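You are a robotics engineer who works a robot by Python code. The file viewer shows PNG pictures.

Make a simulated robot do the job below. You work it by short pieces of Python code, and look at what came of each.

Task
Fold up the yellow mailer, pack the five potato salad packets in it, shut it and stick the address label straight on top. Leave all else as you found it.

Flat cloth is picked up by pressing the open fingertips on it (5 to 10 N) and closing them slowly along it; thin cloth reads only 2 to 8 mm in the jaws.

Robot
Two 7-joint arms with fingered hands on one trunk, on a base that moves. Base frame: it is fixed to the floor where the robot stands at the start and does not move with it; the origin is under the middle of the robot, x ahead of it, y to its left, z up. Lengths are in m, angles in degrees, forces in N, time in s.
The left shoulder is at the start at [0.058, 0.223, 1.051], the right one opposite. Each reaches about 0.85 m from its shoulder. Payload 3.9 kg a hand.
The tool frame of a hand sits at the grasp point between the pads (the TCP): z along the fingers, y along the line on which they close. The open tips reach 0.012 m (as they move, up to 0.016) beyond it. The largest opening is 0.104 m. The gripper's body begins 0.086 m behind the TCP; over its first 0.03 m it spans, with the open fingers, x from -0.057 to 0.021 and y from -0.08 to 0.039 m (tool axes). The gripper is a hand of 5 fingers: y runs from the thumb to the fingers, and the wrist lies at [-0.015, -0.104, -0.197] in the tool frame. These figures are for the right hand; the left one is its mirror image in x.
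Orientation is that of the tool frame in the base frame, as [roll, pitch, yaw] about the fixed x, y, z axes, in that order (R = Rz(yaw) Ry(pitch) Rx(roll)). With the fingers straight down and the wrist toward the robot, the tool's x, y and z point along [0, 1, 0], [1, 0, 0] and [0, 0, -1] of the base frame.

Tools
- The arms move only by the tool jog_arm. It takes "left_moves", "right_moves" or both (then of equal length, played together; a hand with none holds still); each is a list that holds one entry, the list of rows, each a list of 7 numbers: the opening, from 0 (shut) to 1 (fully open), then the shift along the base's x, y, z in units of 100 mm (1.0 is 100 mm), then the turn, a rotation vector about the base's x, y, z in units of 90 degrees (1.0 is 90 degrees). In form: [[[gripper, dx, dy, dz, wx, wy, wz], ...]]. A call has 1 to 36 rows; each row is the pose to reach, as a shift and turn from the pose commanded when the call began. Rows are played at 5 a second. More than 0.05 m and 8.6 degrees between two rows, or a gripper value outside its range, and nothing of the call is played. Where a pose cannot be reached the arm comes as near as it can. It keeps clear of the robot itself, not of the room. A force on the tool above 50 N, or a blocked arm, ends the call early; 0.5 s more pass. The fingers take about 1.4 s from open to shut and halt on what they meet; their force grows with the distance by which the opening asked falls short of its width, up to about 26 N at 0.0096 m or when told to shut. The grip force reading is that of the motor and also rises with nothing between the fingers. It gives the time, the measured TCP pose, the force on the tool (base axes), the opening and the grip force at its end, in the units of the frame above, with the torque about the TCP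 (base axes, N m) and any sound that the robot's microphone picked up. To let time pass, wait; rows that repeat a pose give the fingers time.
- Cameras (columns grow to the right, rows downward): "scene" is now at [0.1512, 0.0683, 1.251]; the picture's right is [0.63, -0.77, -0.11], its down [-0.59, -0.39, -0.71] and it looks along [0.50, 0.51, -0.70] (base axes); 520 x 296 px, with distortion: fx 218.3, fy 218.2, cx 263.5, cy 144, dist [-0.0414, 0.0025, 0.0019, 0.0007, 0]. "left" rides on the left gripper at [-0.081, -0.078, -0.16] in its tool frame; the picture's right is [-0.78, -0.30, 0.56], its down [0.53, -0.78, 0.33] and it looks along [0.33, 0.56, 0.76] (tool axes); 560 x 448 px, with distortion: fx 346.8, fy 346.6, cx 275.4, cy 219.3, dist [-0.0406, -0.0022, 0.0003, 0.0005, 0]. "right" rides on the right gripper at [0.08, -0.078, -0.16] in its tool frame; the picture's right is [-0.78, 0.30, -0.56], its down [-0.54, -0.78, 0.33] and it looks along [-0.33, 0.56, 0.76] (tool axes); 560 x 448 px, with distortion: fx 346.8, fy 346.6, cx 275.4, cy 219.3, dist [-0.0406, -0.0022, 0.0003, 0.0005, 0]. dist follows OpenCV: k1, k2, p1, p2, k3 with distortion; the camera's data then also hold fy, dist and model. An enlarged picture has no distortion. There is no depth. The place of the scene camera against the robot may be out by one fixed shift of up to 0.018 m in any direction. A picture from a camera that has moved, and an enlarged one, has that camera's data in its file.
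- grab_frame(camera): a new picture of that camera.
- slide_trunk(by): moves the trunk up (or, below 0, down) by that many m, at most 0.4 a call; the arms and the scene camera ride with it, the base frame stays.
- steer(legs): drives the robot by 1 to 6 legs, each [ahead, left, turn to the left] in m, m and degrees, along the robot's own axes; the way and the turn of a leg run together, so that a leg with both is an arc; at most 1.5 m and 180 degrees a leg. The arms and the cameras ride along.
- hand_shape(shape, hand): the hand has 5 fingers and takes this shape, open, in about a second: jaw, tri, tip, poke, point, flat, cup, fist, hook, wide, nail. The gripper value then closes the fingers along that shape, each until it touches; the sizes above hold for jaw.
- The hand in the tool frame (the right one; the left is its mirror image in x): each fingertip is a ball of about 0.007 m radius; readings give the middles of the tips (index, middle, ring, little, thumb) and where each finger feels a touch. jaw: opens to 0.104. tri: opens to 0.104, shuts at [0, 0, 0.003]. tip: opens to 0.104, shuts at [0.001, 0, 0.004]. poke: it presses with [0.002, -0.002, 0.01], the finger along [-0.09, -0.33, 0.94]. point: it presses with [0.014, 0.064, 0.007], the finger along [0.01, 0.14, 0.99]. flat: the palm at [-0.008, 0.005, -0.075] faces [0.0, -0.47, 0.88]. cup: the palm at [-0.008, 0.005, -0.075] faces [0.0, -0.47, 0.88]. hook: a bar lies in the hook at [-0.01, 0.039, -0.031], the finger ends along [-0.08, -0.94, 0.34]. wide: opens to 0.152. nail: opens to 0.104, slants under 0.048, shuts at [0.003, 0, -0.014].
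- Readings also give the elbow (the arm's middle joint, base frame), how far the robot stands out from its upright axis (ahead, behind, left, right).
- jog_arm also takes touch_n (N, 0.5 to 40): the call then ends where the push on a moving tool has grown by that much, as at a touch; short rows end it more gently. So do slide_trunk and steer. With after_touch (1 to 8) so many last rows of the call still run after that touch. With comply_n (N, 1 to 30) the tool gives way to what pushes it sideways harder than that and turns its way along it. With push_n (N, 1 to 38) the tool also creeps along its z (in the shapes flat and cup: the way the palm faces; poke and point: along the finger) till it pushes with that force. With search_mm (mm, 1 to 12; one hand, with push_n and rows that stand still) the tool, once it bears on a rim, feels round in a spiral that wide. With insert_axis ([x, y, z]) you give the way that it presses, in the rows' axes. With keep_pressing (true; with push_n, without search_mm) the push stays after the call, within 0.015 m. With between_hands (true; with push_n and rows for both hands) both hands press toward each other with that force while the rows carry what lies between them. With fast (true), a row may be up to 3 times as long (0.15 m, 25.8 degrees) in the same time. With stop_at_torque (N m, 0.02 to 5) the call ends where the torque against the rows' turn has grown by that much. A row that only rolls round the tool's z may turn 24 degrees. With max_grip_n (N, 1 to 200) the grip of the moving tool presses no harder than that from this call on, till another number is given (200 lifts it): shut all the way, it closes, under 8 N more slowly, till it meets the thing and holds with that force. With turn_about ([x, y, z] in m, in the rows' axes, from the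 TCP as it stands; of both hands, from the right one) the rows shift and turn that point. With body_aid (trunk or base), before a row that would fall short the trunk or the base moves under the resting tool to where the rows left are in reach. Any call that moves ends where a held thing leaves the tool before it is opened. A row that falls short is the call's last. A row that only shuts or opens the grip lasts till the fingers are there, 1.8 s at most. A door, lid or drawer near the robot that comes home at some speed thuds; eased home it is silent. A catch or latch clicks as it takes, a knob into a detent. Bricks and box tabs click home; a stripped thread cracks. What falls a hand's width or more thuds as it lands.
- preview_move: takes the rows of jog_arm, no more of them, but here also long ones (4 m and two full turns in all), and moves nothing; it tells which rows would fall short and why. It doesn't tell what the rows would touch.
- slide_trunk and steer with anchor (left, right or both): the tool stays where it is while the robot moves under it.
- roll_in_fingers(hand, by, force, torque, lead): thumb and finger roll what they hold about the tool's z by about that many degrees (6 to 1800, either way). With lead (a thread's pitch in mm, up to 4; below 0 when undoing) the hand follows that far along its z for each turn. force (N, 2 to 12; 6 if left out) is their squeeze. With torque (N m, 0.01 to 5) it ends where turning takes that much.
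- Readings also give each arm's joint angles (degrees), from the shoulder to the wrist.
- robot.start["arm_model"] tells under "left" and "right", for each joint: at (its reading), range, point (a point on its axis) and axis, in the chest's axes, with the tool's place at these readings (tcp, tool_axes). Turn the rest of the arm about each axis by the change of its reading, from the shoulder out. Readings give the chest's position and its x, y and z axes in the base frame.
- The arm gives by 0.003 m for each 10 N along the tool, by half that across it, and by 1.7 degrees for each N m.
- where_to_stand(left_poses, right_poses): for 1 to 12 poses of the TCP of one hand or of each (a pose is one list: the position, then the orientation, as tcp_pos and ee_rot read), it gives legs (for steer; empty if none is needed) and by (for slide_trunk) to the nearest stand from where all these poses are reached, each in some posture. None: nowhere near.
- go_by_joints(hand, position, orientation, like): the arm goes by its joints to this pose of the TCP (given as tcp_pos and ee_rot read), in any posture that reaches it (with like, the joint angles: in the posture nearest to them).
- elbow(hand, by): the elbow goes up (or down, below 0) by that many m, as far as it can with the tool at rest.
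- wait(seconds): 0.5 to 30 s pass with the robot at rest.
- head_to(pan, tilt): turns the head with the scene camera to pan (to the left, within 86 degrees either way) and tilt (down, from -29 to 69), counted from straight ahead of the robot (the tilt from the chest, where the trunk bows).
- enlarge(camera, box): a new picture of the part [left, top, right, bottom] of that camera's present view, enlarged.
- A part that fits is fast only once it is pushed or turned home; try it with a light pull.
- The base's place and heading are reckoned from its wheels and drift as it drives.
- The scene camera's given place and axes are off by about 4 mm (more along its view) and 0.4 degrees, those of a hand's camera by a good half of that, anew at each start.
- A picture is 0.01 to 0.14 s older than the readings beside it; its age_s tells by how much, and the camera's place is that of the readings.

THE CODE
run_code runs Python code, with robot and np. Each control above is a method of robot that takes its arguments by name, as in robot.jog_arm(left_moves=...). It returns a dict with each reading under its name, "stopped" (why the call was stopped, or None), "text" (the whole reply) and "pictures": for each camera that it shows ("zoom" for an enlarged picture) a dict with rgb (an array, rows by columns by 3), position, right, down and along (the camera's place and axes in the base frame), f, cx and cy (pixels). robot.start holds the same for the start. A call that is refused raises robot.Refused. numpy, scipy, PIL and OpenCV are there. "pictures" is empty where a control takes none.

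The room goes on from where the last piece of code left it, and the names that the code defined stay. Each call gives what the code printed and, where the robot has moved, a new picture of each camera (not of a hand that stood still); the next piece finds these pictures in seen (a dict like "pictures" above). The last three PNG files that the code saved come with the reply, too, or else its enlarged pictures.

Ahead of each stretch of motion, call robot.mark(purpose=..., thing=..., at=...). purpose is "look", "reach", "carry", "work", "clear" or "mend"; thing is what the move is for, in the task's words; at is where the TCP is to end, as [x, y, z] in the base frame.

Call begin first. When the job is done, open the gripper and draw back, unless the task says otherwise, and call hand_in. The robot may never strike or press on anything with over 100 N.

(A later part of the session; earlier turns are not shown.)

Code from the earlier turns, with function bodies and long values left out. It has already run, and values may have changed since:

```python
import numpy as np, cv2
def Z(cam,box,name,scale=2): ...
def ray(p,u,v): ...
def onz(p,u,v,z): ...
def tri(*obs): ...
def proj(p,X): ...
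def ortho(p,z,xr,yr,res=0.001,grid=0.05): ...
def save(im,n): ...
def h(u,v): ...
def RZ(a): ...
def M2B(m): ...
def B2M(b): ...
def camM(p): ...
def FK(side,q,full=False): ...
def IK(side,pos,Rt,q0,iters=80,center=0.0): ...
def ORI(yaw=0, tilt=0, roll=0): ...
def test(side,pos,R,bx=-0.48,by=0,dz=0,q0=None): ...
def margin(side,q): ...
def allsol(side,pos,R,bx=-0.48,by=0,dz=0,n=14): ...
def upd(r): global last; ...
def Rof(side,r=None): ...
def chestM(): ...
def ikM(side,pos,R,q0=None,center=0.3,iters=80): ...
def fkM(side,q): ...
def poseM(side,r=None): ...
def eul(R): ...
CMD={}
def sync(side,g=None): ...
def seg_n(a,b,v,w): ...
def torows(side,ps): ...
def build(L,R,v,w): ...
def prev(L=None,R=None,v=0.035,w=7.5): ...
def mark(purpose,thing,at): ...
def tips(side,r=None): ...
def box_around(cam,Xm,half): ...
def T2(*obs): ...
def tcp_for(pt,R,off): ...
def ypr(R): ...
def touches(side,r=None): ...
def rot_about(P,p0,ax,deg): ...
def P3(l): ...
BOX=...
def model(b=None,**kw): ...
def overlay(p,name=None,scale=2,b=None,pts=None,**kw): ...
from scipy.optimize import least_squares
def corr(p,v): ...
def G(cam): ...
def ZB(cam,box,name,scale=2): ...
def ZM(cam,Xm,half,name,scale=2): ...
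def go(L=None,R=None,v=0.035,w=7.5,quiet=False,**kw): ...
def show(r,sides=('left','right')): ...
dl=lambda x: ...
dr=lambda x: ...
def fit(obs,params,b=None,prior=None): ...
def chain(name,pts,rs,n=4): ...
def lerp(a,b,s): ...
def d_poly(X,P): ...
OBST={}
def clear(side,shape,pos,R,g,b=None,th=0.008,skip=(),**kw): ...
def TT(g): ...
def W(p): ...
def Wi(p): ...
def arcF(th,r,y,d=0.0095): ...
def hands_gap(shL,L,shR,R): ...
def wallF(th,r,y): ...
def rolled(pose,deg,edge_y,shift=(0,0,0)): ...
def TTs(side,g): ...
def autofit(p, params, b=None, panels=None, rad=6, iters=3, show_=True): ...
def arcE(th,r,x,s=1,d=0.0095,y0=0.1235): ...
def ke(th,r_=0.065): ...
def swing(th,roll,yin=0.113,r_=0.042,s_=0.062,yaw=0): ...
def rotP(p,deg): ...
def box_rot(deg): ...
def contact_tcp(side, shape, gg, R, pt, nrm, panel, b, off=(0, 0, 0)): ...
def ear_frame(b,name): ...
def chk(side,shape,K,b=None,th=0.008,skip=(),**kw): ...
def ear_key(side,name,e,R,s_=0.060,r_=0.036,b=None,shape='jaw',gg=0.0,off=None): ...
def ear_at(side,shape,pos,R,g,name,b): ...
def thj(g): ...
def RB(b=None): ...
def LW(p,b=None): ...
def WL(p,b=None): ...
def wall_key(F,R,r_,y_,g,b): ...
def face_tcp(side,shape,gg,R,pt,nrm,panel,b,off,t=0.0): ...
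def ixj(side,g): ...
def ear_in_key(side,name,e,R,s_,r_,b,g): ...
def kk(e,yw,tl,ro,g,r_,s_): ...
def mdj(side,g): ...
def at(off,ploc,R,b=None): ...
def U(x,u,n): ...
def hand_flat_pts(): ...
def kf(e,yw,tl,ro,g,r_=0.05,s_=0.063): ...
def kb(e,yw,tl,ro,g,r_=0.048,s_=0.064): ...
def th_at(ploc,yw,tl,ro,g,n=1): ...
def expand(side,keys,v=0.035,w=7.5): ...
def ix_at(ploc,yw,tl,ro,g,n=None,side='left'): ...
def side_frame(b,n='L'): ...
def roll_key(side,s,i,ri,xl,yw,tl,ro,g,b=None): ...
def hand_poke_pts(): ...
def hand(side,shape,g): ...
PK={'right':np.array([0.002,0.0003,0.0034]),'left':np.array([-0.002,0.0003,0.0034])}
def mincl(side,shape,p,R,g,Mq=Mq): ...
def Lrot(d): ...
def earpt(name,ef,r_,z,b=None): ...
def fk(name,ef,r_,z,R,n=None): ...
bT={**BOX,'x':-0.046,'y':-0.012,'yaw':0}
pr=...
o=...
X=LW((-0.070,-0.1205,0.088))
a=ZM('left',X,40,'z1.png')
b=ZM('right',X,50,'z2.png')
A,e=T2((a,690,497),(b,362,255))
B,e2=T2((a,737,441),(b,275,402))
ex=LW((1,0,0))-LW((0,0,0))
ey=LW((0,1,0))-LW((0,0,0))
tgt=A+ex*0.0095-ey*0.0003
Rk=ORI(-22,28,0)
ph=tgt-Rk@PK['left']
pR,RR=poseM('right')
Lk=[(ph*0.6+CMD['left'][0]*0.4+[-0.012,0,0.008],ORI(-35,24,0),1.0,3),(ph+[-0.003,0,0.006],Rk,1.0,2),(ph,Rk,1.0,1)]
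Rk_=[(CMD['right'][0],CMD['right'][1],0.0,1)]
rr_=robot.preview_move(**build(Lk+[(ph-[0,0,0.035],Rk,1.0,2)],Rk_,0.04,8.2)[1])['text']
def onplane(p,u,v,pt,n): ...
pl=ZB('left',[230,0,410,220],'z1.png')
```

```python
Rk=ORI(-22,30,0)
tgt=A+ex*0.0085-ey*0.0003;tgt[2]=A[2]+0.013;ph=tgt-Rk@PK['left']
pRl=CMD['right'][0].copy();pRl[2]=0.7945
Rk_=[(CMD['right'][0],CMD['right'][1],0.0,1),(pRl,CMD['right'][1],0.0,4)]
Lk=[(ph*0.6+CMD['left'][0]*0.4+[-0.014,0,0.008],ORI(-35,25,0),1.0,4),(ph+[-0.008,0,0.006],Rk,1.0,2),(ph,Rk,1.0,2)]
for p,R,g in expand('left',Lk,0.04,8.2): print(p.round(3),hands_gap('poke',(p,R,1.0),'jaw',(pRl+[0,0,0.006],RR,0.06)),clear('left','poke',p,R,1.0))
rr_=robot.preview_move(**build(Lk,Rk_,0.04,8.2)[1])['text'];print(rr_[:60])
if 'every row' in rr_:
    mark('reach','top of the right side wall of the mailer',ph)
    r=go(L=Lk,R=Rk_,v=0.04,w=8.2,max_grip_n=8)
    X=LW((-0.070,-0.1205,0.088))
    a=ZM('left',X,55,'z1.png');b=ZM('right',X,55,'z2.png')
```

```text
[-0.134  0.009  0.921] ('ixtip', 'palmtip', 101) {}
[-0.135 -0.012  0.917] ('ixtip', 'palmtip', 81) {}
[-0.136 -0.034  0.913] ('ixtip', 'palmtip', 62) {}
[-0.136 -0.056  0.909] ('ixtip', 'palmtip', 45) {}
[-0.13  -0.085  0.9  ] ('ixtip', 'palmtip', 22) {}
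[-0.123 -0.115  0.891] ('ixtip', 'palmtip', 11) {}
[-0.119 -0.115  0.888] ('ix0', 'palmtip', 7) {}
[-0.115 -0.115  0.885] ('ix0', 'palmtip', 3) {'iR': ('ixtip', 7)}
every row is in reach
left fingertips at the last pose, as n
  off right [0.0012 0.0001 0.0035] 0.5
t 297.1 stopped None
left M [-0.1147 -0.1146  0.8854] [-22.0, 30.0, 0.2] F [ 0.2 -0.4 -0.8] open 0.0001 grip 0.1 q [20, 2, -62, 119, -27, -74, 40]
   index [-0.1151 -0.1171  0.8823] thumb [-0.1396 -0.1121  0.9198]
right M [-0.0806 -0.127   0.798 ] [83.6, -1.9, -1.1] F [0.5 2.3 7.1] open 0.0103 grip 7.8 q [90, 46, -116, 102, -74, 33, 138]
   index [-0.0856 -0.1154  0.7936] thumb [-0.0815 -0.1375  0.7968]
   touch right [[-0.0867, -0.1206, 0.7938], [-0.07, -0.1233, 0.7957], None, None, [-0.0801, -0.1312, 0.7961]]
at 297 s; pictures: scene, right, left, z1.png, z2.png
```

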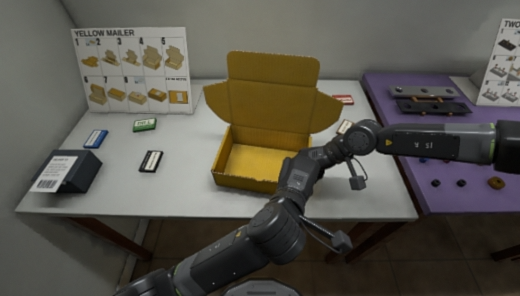

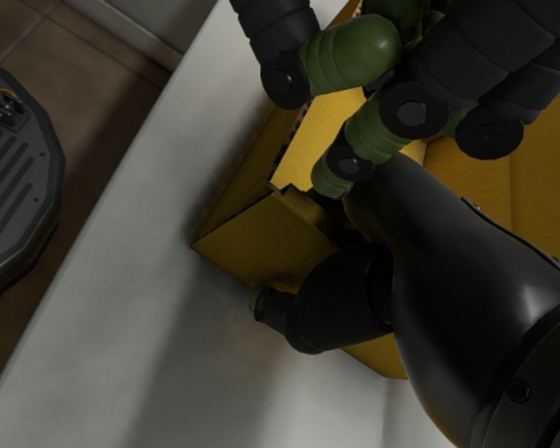

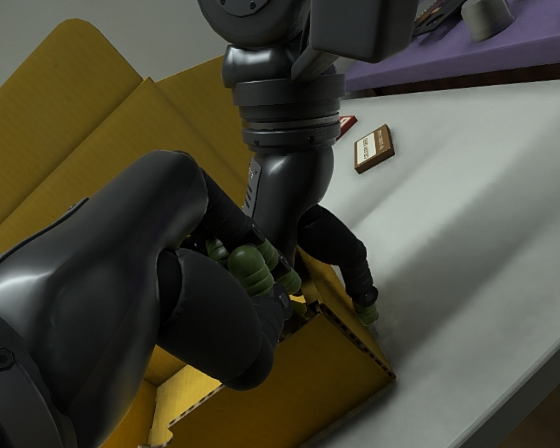

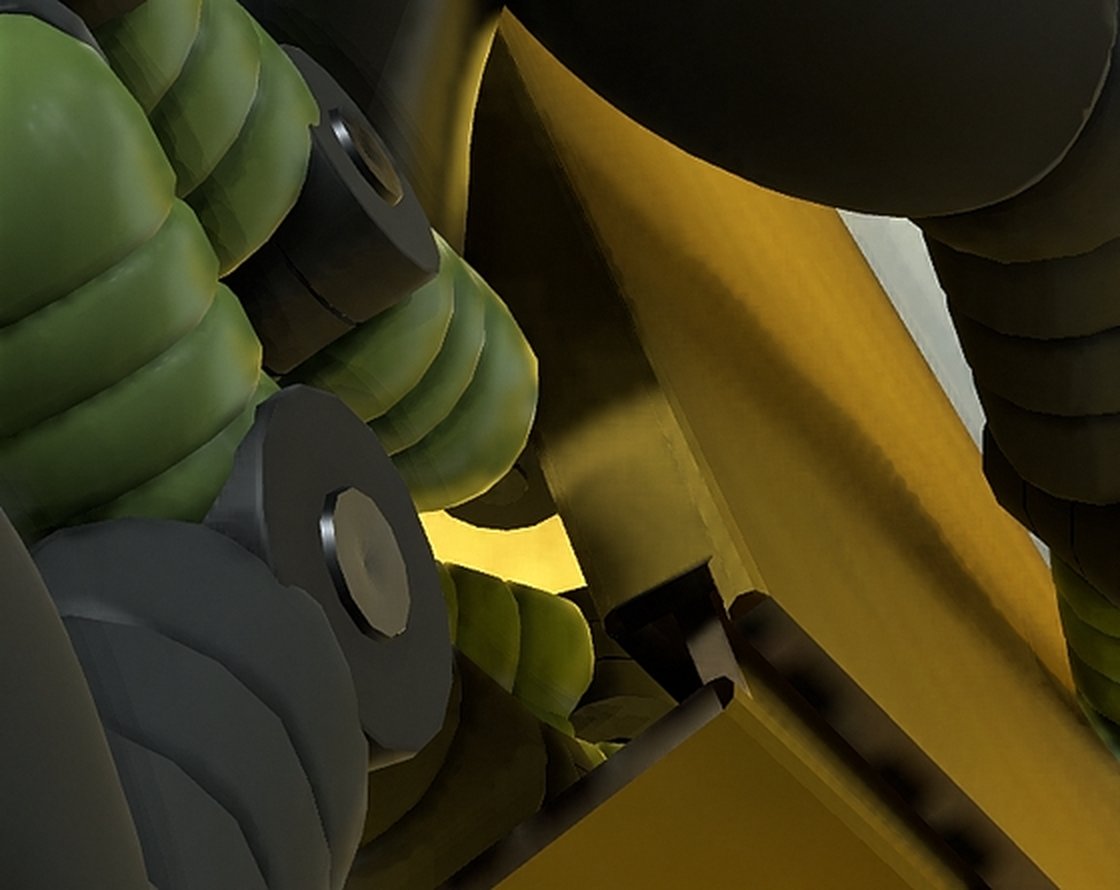

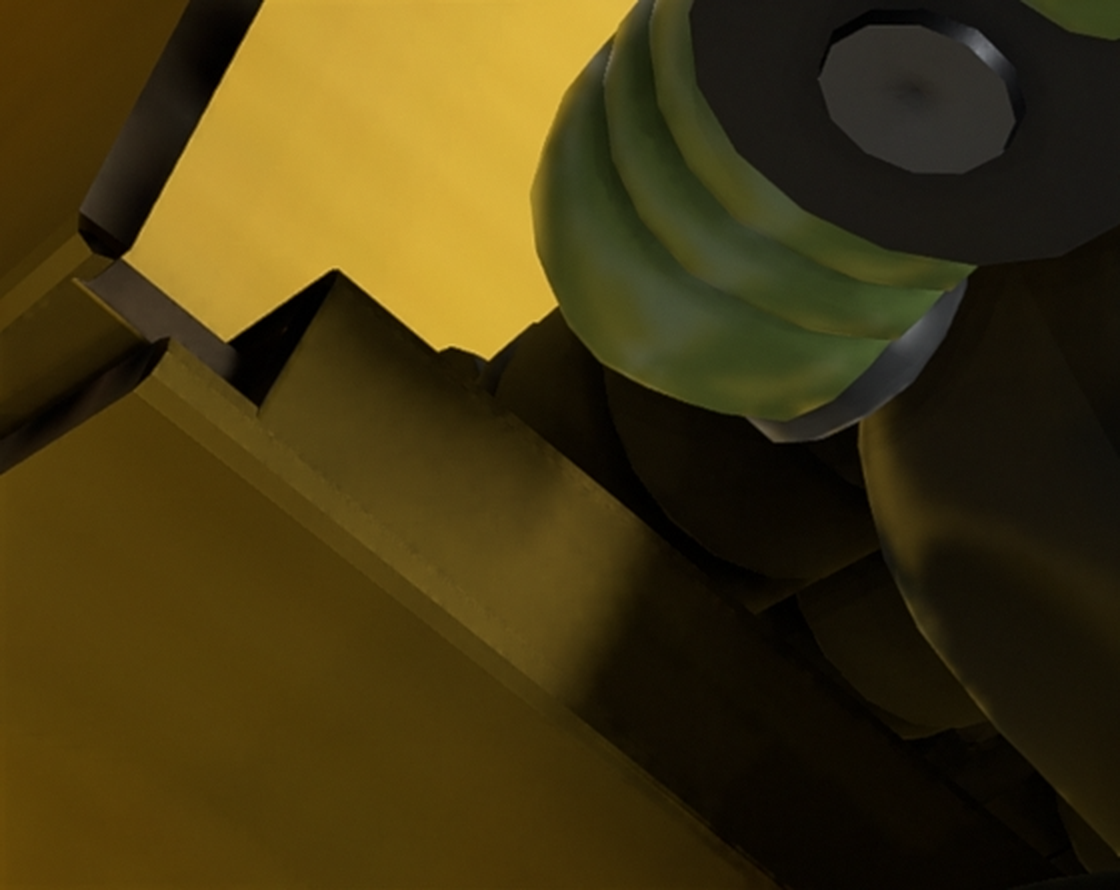

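```python
A,e=T2((a,607,618),(b,337,270));B,e2=T2((a,711,557),(b,257,417));A2,e3=T2((a,545,455),(b,645,522));print(A,e,B,e2,A2,e3)
tipc=tips('left')[0];print(tipc)
d=(A2-A)/np.linalg.norm(A2-A);edge=A+d*((tipc-A)@d);print('edge under the tip',edge,'offset',(tipc-edge).round(4))
```

```text
[-0.12205366 -0.11597203  0.86730171] [0.0001, 0.0001] [-0.12292342 -0.12249588  0.86605077] [0.0001, 0.0001] [-0.10685596 -0.11865373  0.86772122] [0.0002, 0.0002]
[-0.1150914  -0.11714694  0.88229322]
edge under the tip [-0.11470469 -0.11726879  0.86750457] offset [-0.0004  0.0001  0.0148]
at 297 s; pictures: none, as the robot has not moved
```

```python
p0=CMD['left'][0].copy()
mark('work','top of the right side wall: press the tabs into their slots',p0-[0,0,0.015])
r=go(L=[(p0+[0,0.0003,-0.007],Rk,1.0,1),(p0+[0,0.0008,-0.032],Rk,1.0,7),(p0+[0,0.0008,-0.032],Rk,1.0,1)],touch_n=36)
show(r,['right'])
a=ZM('left',X,55,'z1.png');b=ZM('right',X,55,'z2.png')
```

```text
off left [-0.0053 -0.0031  0.0197] 1.9
t 299.5 stopped None
left M [-0.1203 -0.117   0.8725] [-22.4, 31.8, -0.6] F [-7.3  3.8 28.7] open 0.0001 grip 0.0 q [18, 3, -62, 118, -30, -69, 43]
   index [-0.1171 -0.1208  0.8711] thumb [-0.1444 -0.1132  0.9063]
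   touch left [[-0.1113, -0.1226, 0.8663], None, None, None, None]
   touch right [[-0.0878, -0.1217, 0.7938], [-0.0702, -0.124, 0.7953], None, None, [-0.0826, -0.1319, 0.796]]
  > heard: click, click
t 299.5 stopped None
right M [-0.0813 -0.128   0.7982] [83.6, -2.2, -1.2] F [3.5 0.3 4.4] open 0.0091 grip 7.7 q [90, 46, -116, 102, -73, 33, 137]
   index [-0.0863 -0.1164  0.7937] thumb [-0.0822 -0.1385  0.797 ]
   touch left [[-0.1113, -0.1226, 0.8663], None, None, None, None]
   touch right [[-0.0878, -0.1217, 0.7938], [-0.0702, -0.124, 0.7953], None, None, [-0.0826, -0.1319, 0.796]]
  > heard: click, click
at 300 s; pictures: scene, left, z1.png, z2.png
```

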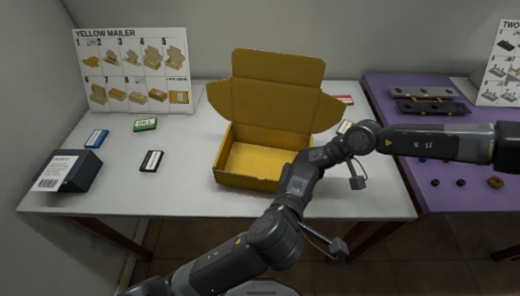

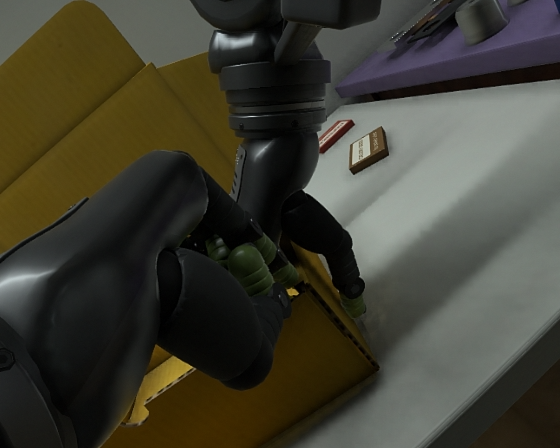

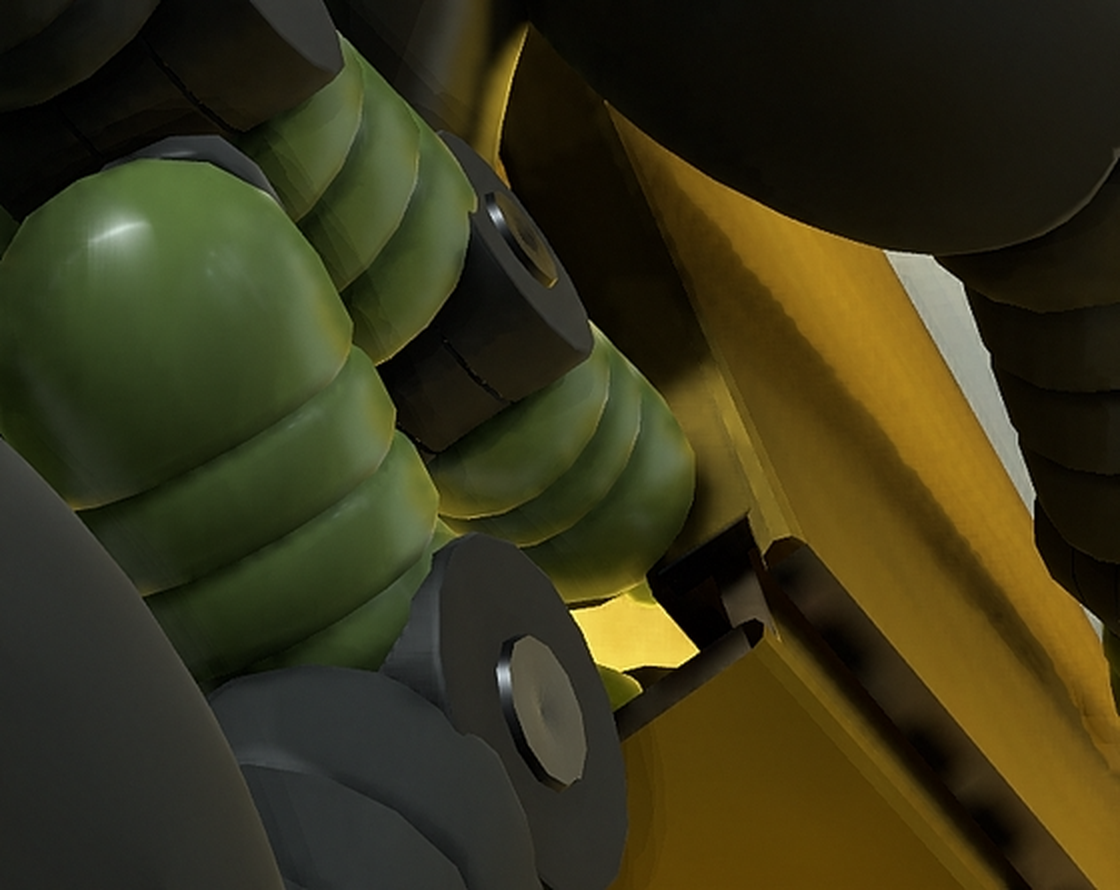

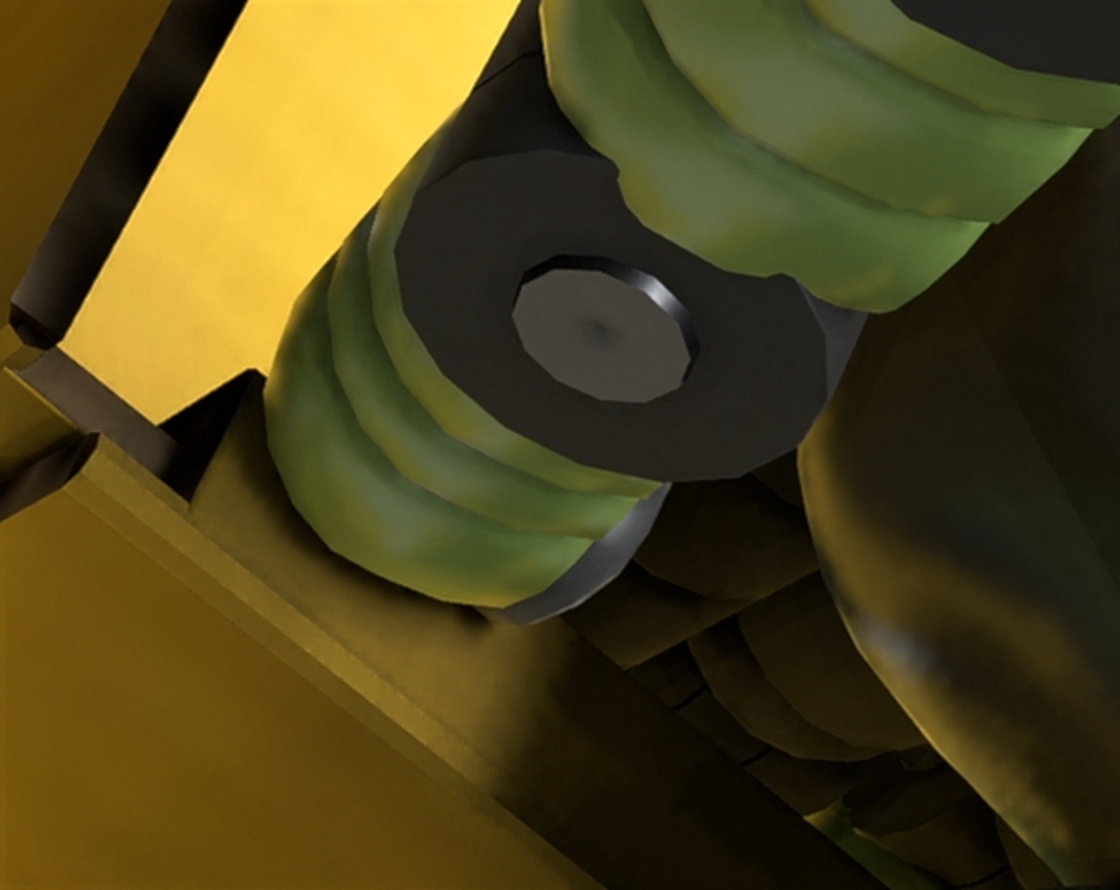

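```python
BOX.update(iR=180,x=-0.0265,y=-0.013)
zp=ZB('scene',[128,140,176,180],'z1.png');zd=ZB('scene',[122,108,170,142],'z2.png');zy=ZB('scene',[72,120,120,158],'z3.png')
```

```text
at 300 s; pictures: z1.png, z2.png, z3.png
```

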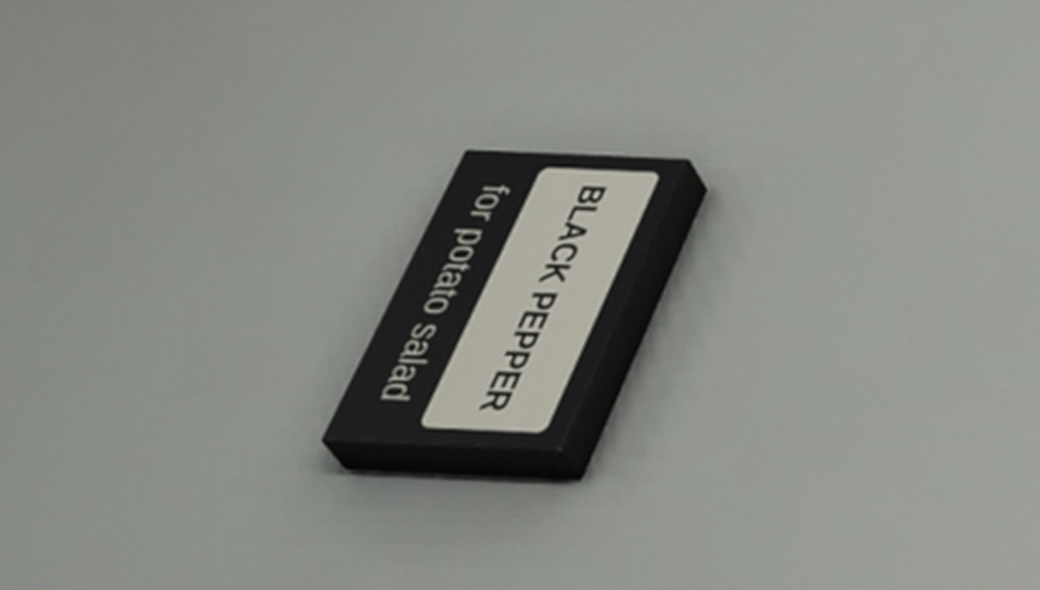

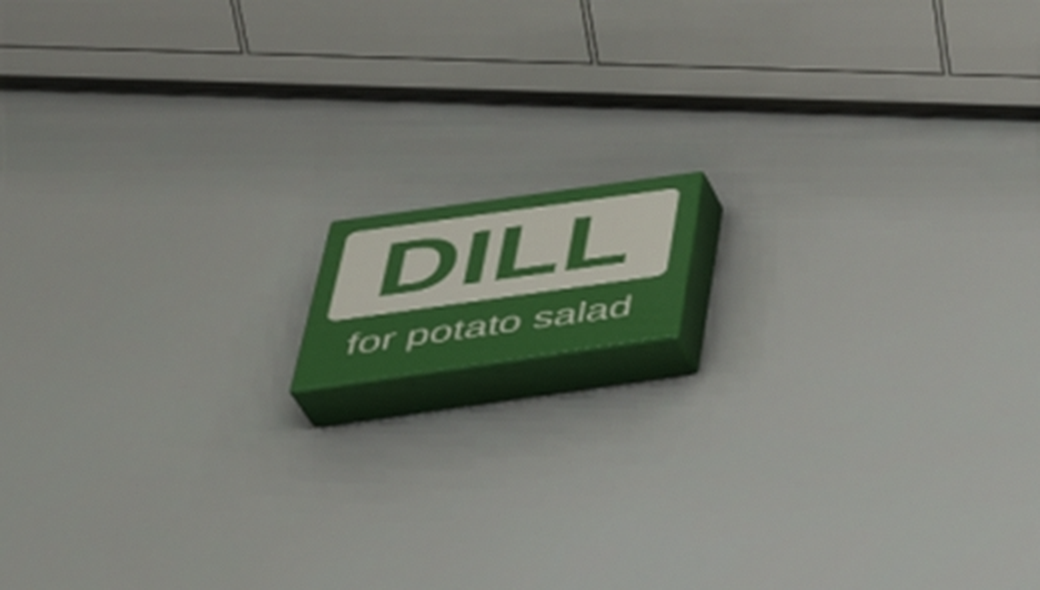

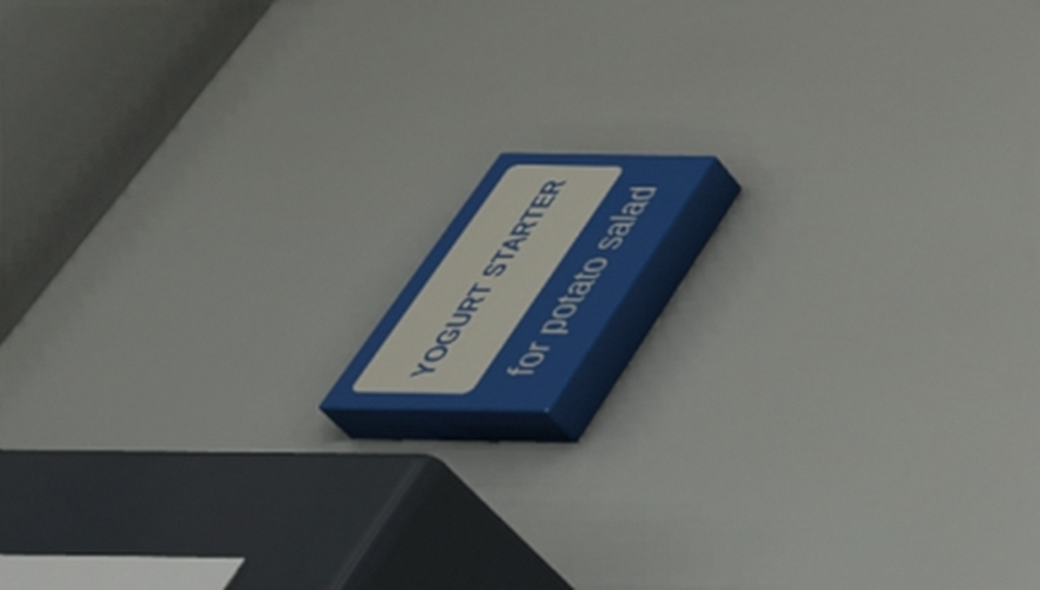

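```python
zc=ZB('left',[310,105,400,180],'z1.png');zsr=ZB('scene',[315,85,375,140],'z2.png');zs=ZB('scene',[0,20,260,220],'z3.png')
```

```text
at 300 s; pictures: z1.png, z2.png, z3.png
```

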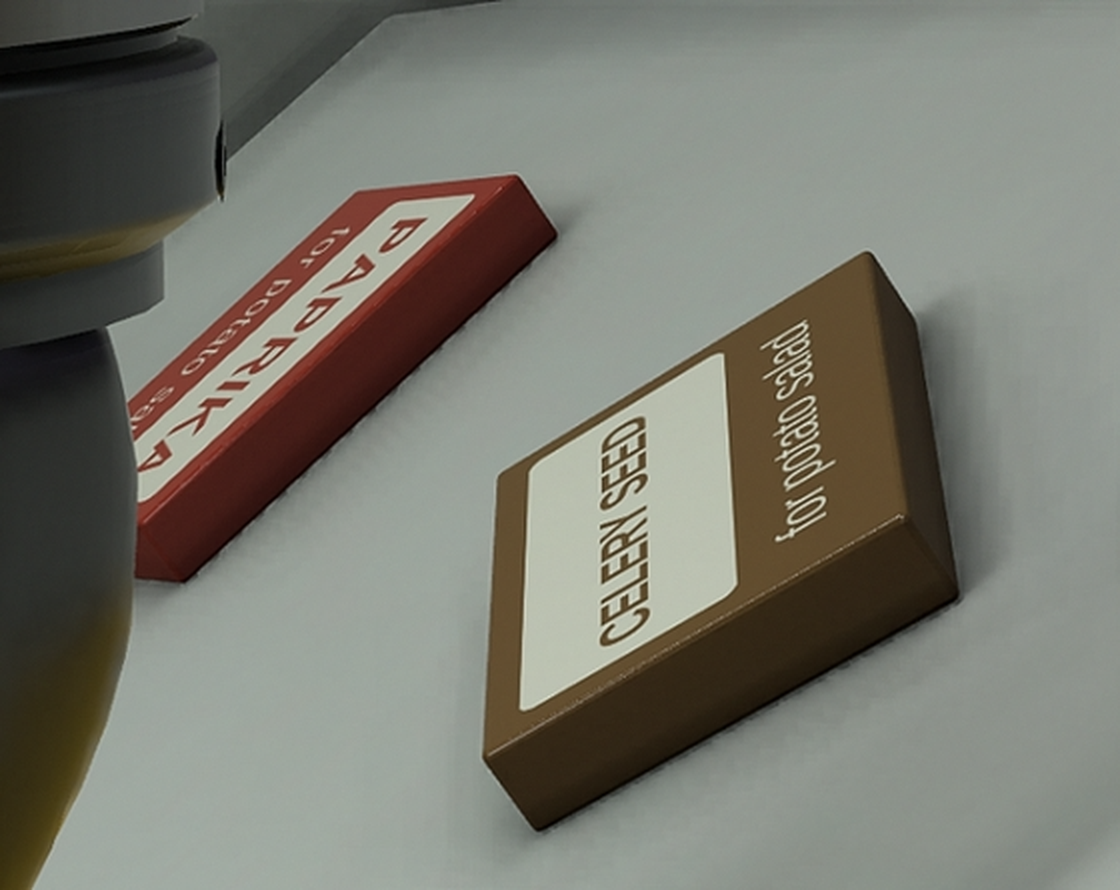

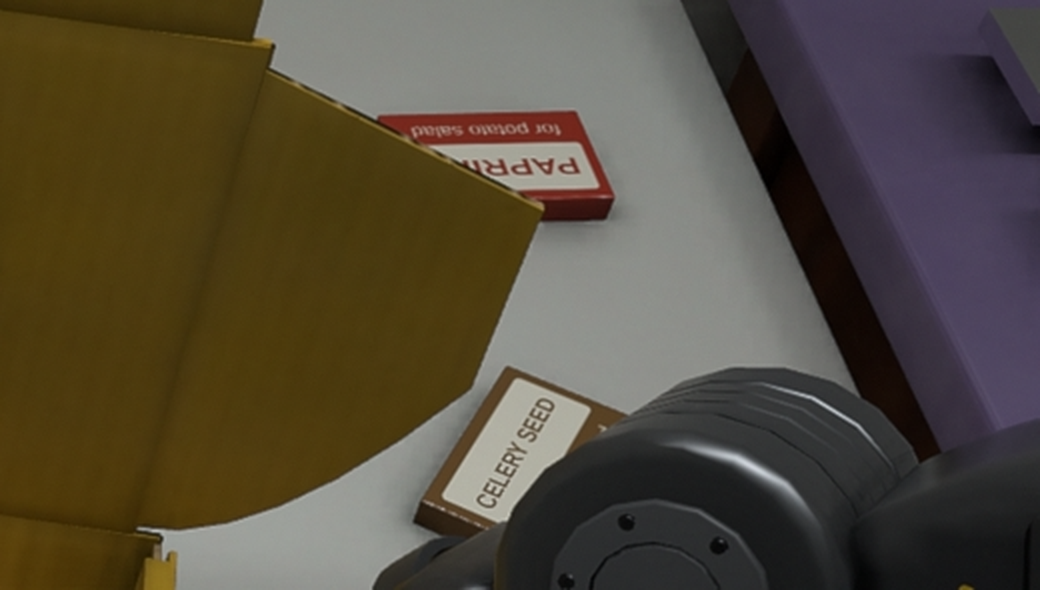

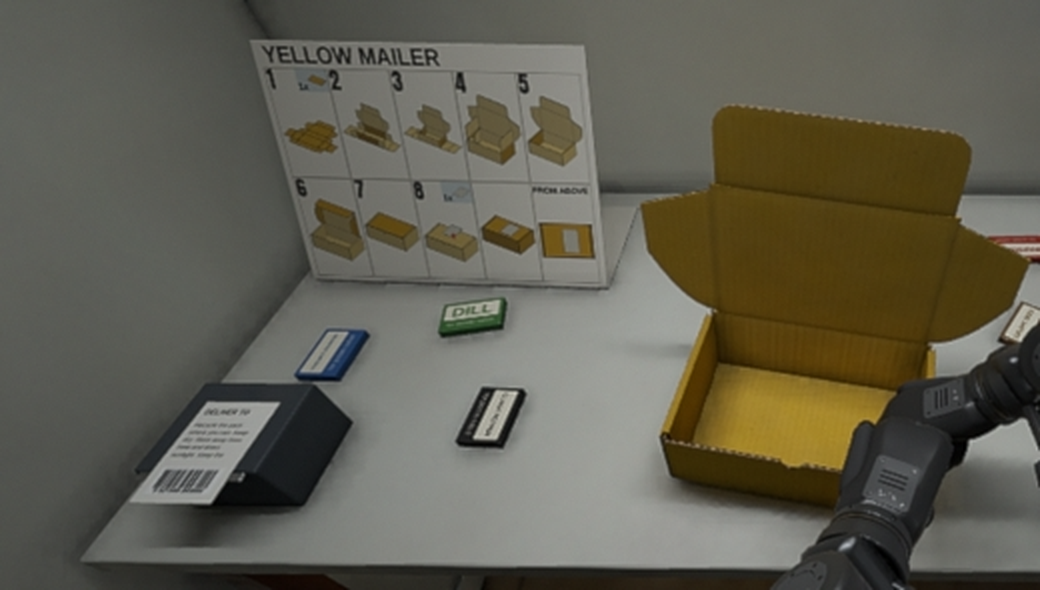

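```python
CN={'BL':(1,1),'BR':(1,-1),'FR':(-1,-1),'FL':(-1,1)}
def corner(v,n,top,z0=0.780):
    x,y,a,lx,ly,hh=v;sx,sy=CN[n];return np.array([x,y,z0+(hh if top else 0)])+RZ(np.radians(a))@np.array([sx*lx/2,sy*ly/2,0])
def pfit(obs,v0,z0=0.780):
    f=lambda v:np.concatenate([proj(c,corner(v,n,t,z0))[0]-h(*uv) for c,uv,n,t in obs])
    s=least_squares(f,v0,x_scale=[.001,.001,1,.001,.001,.001]);print(s.x.round(4),'rms',np.sqrt((s.fun**2).mean()).round(2));return s.x
def ob(c,T,Bt): return [(c,uv,n,1) for n,uv in T.items()]+[(c,uv,n,0) for n,uv in Bt.items()]
PKT={}
PKT['pepper']=pfit(ob(zp,dict(BL=(467,151),BR=(690,161),FR=(563,450),FL=(323,440)),dict(BR=(707,190),FR=(582,479),FL=(343,468))),[0,.345,0,.078,.05,.015])
PKT['dill']=pfit(ob(zd,dict(BL=(332,222),BR=(703,172),FR=(678,337),FL=(291,393)),dict(BR=(723,208),FR=(698,373),FL=(314,427))),[.155,.43,10,.05,.078,.015])
PKT['yogurt']=pfit(ob(zy,dict(BL=(501,153),BR=(714,156),FR=(549,411),FL=(319,407)),dict(BR=(742,188),FR=(578,442),FL=(351,438))),[.09,.58,0,.078,.05,.015])
PKT['celery']=pfit(ob(zc,dict(BL=(498,476),BR=(868,251),FR=(903,517),FL=(483,757)),dict(BR=(917,322),FR=(960,597),FL=(538,831))),[.14,-.3,-30,.07,.05,.015])
print('scene celery',onz(zsr,*h(508,367),0.78+PKT['celery'][5]).round(4),corner(PKT['celery'],'BL',1).round(4),onz(zsr,*h(414,523),0.78).round(4),corner(PKT['celery'],'FL',0).round(4))
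PKT['paprika']=pfit(ob(zsr,dict(BL=(378,116),BR=(577,111),FR=(613,196)),dict(FR=(607,218))),[.3,-.32,0,.05,.078,.015])
pfit(ob(zc,dict(BR=(358,191),FR=(516,175),FL=(138,524)),dict(FR=(558,236),FL=(183,582))),[.3,-.32,0,.05,.078,.015])
print('sheet',onz(zs,*h(316,281),.78).round(3),onz(zs,*h(607,290),.78).round(3),onz(zs,*h(642,207),.78).round(3))
print('disp bottom',onz(zs,*h(353,425),.78).round(3),onz(zs,*h(303,505),.78).round(3))
print('table',onz(zs,*h(82,563),.78).round(3),onz(zs,*h(313,273),.78).round(3))
```

```text
[-0.006   0.3496 -2.2882  0.0763  0.0511  0.0106] rms 0.39
[1.53100e-01 4.29300e-01 1.26224e+01 5.09000e-02 7.67000e-02 1.08000e-02] rms 0.25
[ 0.0849  0.5813 -0.1417  0.0764  0.0507  0.011 ] rms 0.25
[ 1.47000e-01 -3.04300e-01 -3.35672e+01  7.83000e-02  5.18000e-02
  1.13000e-02] rms 0.53
scene celery [ 0.1895 -0.3011  0.7913] [ 0.194  -0.3043  0.7913] [ 0.126  -0.2591  0.78  ] [ 0.1288 -0.2611  0.78  ]
[ 0.3059 -0.3218  2.6509  0.0501  0.0774  0.0103] rms 0.43
[ 0.311  -0.3257  2.0423  0.0523  0.0781  0.0114] rms 0.19
sheet [0.227 0.683 0.78 ] [0.215 0.268 0.78 ] [0.409 0.254 0.78 ]
disp bottom [-0.015  0.511  0.78 ] [-0.116  0.514  0.78 ]
table [-0.181  0.696  0.78 ] [0.243 0.696 0.78 ]
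at 300 s; pictures: none, as the robot has not moved
```

```python
PKT['celery'][:2]=[0.1445,-0.3025];PKT['paprika'][:2]=[0.3075,-0.323]
for g in(0.45,0.5,0.66,0.73,0.9): print(g,ixj('right',g).round(4),mdj('right',g).round(4),np.round(thj(g),4))
GR={'pepper':('left',-2.3,0.076),'dill':('left',12.6,0.051),'yogurt':('left',0,0.076),'celery':('right',56.4,0.051),'paprika':('right',2.5,0.051)}
for n,(s,yw,w_) in GR.items():
    R=ORI(yw,0,0);p=np.array([*PKT[n][:2],0.797])+R@np.array([0.006 if s=='right' else -0.006,0,0])
    q,e,pts=ikM(s,p,R);wr=p+R@np.array([-0.015 if s=='right' else 0.015,-0.104,-0.197])
    print(n,np.round(q),np.round(e,4),'wrist dist',np.linalg.norm(wr-pts[1]).round(3),'elbow',pts[3].round(2))
    t=robot.preview_move(**{s+'_moves':[torows(s,[[p+[0,0,0.1],R,1.0],[p,R,1.0]])]})['text'];print('    ',t[:420].split('\n')[0],'|',t.split('\n')[1][:300] if 'every' not in t else '')
OBST.pop('pepper');OBST.pop('celery');OBST['disp']=((-0.13,0.505,0.78),(-0.008,0.66,0.875));OBST['sheet']=((0.216,0.26,0.78),(0.42,0.7,1.1))
for s,y_,g in(('left',0.048,0.88),('left',0.045,0.64),('right',-0.045,0.64)):
    for x_ in(0.0,0.01,0.02):
        R=ORI(BOX['yaw'],0,0);print(s,x_,g,clear(s,'jaw',LW((x_,y_,0.018)),R,g,th=0.02,skip=('bottom',)))
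```

```text
0.45 [0.006  0.0286 0.003 ] [-0.011   0.0286  0.004 ] [ 0.     -0.0313  0.0025]
0.5 [0.006  0.0313 0.003 ] [-0.011   0.0313  0.004 ] [ 0.     -0.0338  0.0025]
0.66 [0.006  0.0401 0.003 ] [-0.011   0.0401  0.004 ] [ 0.     -0.0418  0.0025]
0.73 [0.006 0.044 0.003] [-0.011  0.044  0.004] [ 0.     -0.0453  0.0025]
0.9 [0.006  0.0533 0.003 ] [-0.011   0.0533  0.004 ] [ 0.     -0.0538  0.0025]
pepper [ 25.  52. -28. 101.  41. -62.  26.] 0.0 wrist dist 0.433 elbow [-0.39  0.48  0.98]
     every row is in reach | 
dill [ 54.  32. -30.  48.  35. -56.  12.] 0.0 wrist dist 0.592 elbow [-0.25  0.39  1.  ]
     every row is in reach | 
yogurt [ 57.  46. -34.  32.  73. -51. -32.] 0.0 wrist dist 0.617 elbow [-0.29  0.45  1.04]
     every row is in reach | 
celery [ 76.  29. -88.  28. -54.  59. 107.] 0.0001 wrist dist 0.622 elbow [-0.2  -0.37  1.08]
     every row is in reach | 
paprika [ 73.  11. -89.   3. -73.  37. 157.] 0.1162 wrist dist 0.713 elbow [-0.17 -0.27  1.05]
     right hand would fall short: row 1, 2 (row 1: the arm is stretched; short by 0.086 m and 15.0 degrees; the last pose is in reach with the trunk moved by -0.2 m; with body_aid the robot looks for a place from which the rows are in reach) | right fingertips at the last pose, as now bent (base frame): [[1.05, 0.077, 0.793], [1.057, 0.062, 0.795], [1.068, 0.049, 0.797], [1.073, 0.035, 0.81], [1.035, 0.062, 0.795]]
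left 0.0 0.88 {'tL': ('l2', 17), 'iL': ('l2', 18), 'table': ('mtip', 10)}
left 0.01 0.88 {'back': ('mtip', 12), 'tL': ('l2', 17), 'iL': ('l2', 18), 'table': ('mtip', 10)}
left 0.02 0.88 {'back': ('mtip', 2), 'lid': ('l2', 15), 'tL': ('l2', 17), 'iL': ('l2', 18), 'table': ('mtip', 10)}
left 0.0 0.64 {'tL': ('l2', 20), 'table': ('mtip', 10)}
left 0.01 0.64 {'tL': ('l2', 20), 'table': ('mtip', 10)}
left 0.02 0.64 {'back': ('m1', 14), 'lid': ('l2', 19), 'tL': ('l2', 20), 'table': ('mtip', 10)}
right 0.0 0.64 {'tR': ('l2', 20), 'table': ('mtip', 10)}
right 0.01 0.64 {'tR': ('l2', 20), 'table': ('mtip', 10)}
right 0.02 0.64 {'back': ('m1', 14), 'lid': ('l2', 19), 'tR': ('l2', 20), 'table': ('mtip', 10)}
at 300 s; pictures: scene
```

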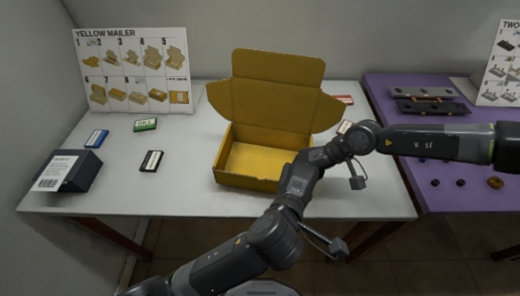

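```python
def gpose(n,z=0.7928,v=None):
    s,yw,w_=GR[n];v=PKT[n] if v is None else v;R=ORI(yw,1.5,0)
    return np.array([v[0],v[1],z])+RZ(np.radians(yw))@np.array([0,0.003 if s=='right' else -0.003,0]),R,min(1.0,(w_+0.018)/0.104)
pL,RL=poseM('left');pR,RR=poseM('right')
pp,Rp_,gp=gpose('pepper');pc,Rc,gc=gpose('celery')
Lk=[(np.array([pL[0]-0.012,pL[1]+0.004,0.895]),Rk,1.0,2),(np.array([-0.15,-0.04,0.915]),ORI(-20,24,0),1.0,2),(np.array([-0.10,0.20,0.915]),ORI(-10,10,0),1.0,6),(pp+[-0.005,0,0.062],Rp_,1.0,5)]
RRc=CMD['right'][1];p0=CMD['right'][0]*[1,1,0]
Rk_=[(p0+[0,0,0.799],RRc,0.15,2),(p0+[0,0,0.802],RRc,0.3,1),(p0+[0,0,0.890],RRc,0.35,3),(np.array([-0.045,-0.27,0.895]),ORI(72,0,0),0.5,4),(pc+[-0.005,0,0.05],Rc,gc,5)]
P_,a_=build(Lk,Rk_,0.045,8.2)
for l,r_ in zip(P_['left'],P_['right']):
    print(l[0].round(3),clear('left','poke',*l,th=0.015),r_[0].round(3),clear('right','jaw',*r_,th=0.015,skip=('bottom',)),hands_gap('poke',l,'jaw',r_)[2])
rr_=robot.preview_move(**a_)['text'];print(rr_[:100])
```

```text
[-0.124 -0.113  0.874] {'front': ('ixtip', 3), 'eFR': ('ixtip', 3), 'sR': ('ixtip', 0), 'tR': ('ixtip', -2), 'iR': ('ixtip', -3)} [-0.082 -0.127  0.797] {'eFR': ('ixtip', 0), 'eBR': ('ltip', 3), 'sR': ('thtip', 2), 'tR': ('palmtip', 9), 'iR': ('ixtip', -2), 'table': ('mtip', 6)} 12
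[-0.132 -0.113  0.895] {} [-0.082 -0.127  0.799] {'eFR': ('ixtip', 4), 'eBR': ('ltip', 8), 'sR': ('thtip', 6), 'tR': ('palmtip', 11), 'iR': ('ixtip', 2), 'table': ('mtip', 8)} 19
[-0.141 -0.076  0.905] {} [-0.082 -0.127  0.802] {'eFR': ('ixtip', 13), 'sR': ('thtip', 13), 'tR': ('palmtip', 13), 'iR': ('ixtip', 10), 'table': ('mtip', 10)} 36
[-0.15  -0.04   0.915] {} [-0.082 -0.127  0.831] {'eFR': ('ixtip', 14), 'sR': ('thtip', 14), 'iR': ('ixtip', 11)} 63
[-0.142  0.     0.915] {} [-0.082 -0.127  0.861] {'eFR': ('ixtip', 15), 'sR': ('thtip', 15), 'tR': ('ixtip', 13), 'iR': ('ixtip', 12)} 81
[-0.133  0.04   0.915] {} [-0.082 -0.127  0.89 ] {} 111
[-0.125  0.08   0.915] {} [-0.073 -0.163  0.891] {'sR': ('mtip', 13), 'tR': ('mtip', 14), 'iR': ('mtip', 14)} 184
[-0.117  0.12   0.915] {} [-0.063 -0.199  0.893] {} 258
[-0.108  0.16   0.915] {} [-0.054 -0.234  0.894] {} 330
[-0.1    0.2    0.915] {} [-0.045 -0.27   0.895] {} 390
[-0.082  0.229  0.903] {} [-0.009 -0.276  0.885] {} 425
[-0.064  0.259  0.891] {} [ 0.028 -0.282  0.874] {} 460
[-0.047  0.288  0.879] {} [ 0.064 -0.289  0.864] {} 495
[-0.029  0.317  0.867] {} [ 0.101 -0.295  0.853] {} 527
[-0.011  0.347  0.855] {} [ 0.137 -0.301  0.843] {} 555
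every row is in reach
left fingertips at the last pose, as now bent (base frame): [[0.475, 0.529, 0.
at 300 s; pictures: scene
```

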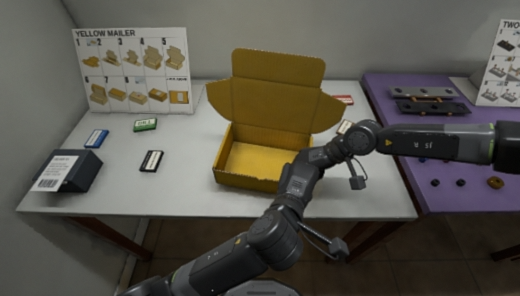

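```python
Rk_=[(p0+[0,0,0.799],RRc,0.15,2),(p0+[0,0,0.802],RRc,0.3,1),(p0+[0,0,0.902],RRc,0.35,3),(np.array([-0.045,-0.27,0.905]),ORI(72,0,0),0.5,4),(pc+[-0.005,0,0.05],Rc,gc,5)]
mark('reach','black pepper and celery seed packets',pp)
r=go(L=Lk,R=Rk_,v=0.045,w=8.2,max_grip_n=8)
r=upd(robot.hand_shape(shape='jaw',hand='left'));CMD['left'][2]=1.0
def pk_overlay(p,v,name,z0=0.780,pts=None):
    P=[corner(v,n,t,z0) for t in(0,1) for n in CN]
    im=cv2.resize(p['rgb'],None,fx=2,fy=2,interpolation=cv2.INTER_CUBIC);U_=(proj(p,np.array(P))+0.5)*2-0.5
    for i,j in[(0,1),(1,2),(2,3),(3,0),(4,5),(5,6),(6,7),(7,4),(0,4),(1,5),(2,6),(3,7)]:
        cv2.line(im,tuple((U_[i]*16).astype(int).tolist()),tuple((U_[j]*16).astype(int).tolist()),(255,0,255),1,cv2.LINE_AA,4)
    save(im,name)
a=ZM('left',np.array([*PKT['pepper'][:2],0.785]),110,'z1.png');pk_overlay(a,PKT['pepper'],'z1.png')
b=ZM('right',np.array([*PKT['celery'][:2],0.785]),110,'z2.png');pk_overlay(b,PKT['celery'],'z2.png')
zs=ZB('scene',[170,30,390,230],'z3.png');overlay(zs,'z3.png')
```

```text
off left [-0.0015 -0.003   0.0023] 0.2
  off right [-0.0003  0.0006 -0.0024] 0.3
t 303.8 stopped None
left M [-0.0126  0.3436  0.8571] [-2.3, 1.4, -0.1] F [0.2 0.1 1.4] open 0.0001 grip 0.0 q [20, 41, -6, 109, 37, -79, 15]
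   index [-0.0148  0.3407  0.8547] thumb [-0.0163  0.3377  0.8982]
right M [ 0.1367 -0.3002  0.8404] [56.3, 1.2, -0.1] F [ 0.7  0.1 -0.3] open 0.0663 grip 0.0 q [84, 36, -101, 40, -46, 55, 111]
   index [ 0.1547 -0.2629  0.8371] thumb [ 0.114  -0.3351  0.8362]
at 305 s; pictures: scene, right, left, z1.png, z2.png, z3.png
```

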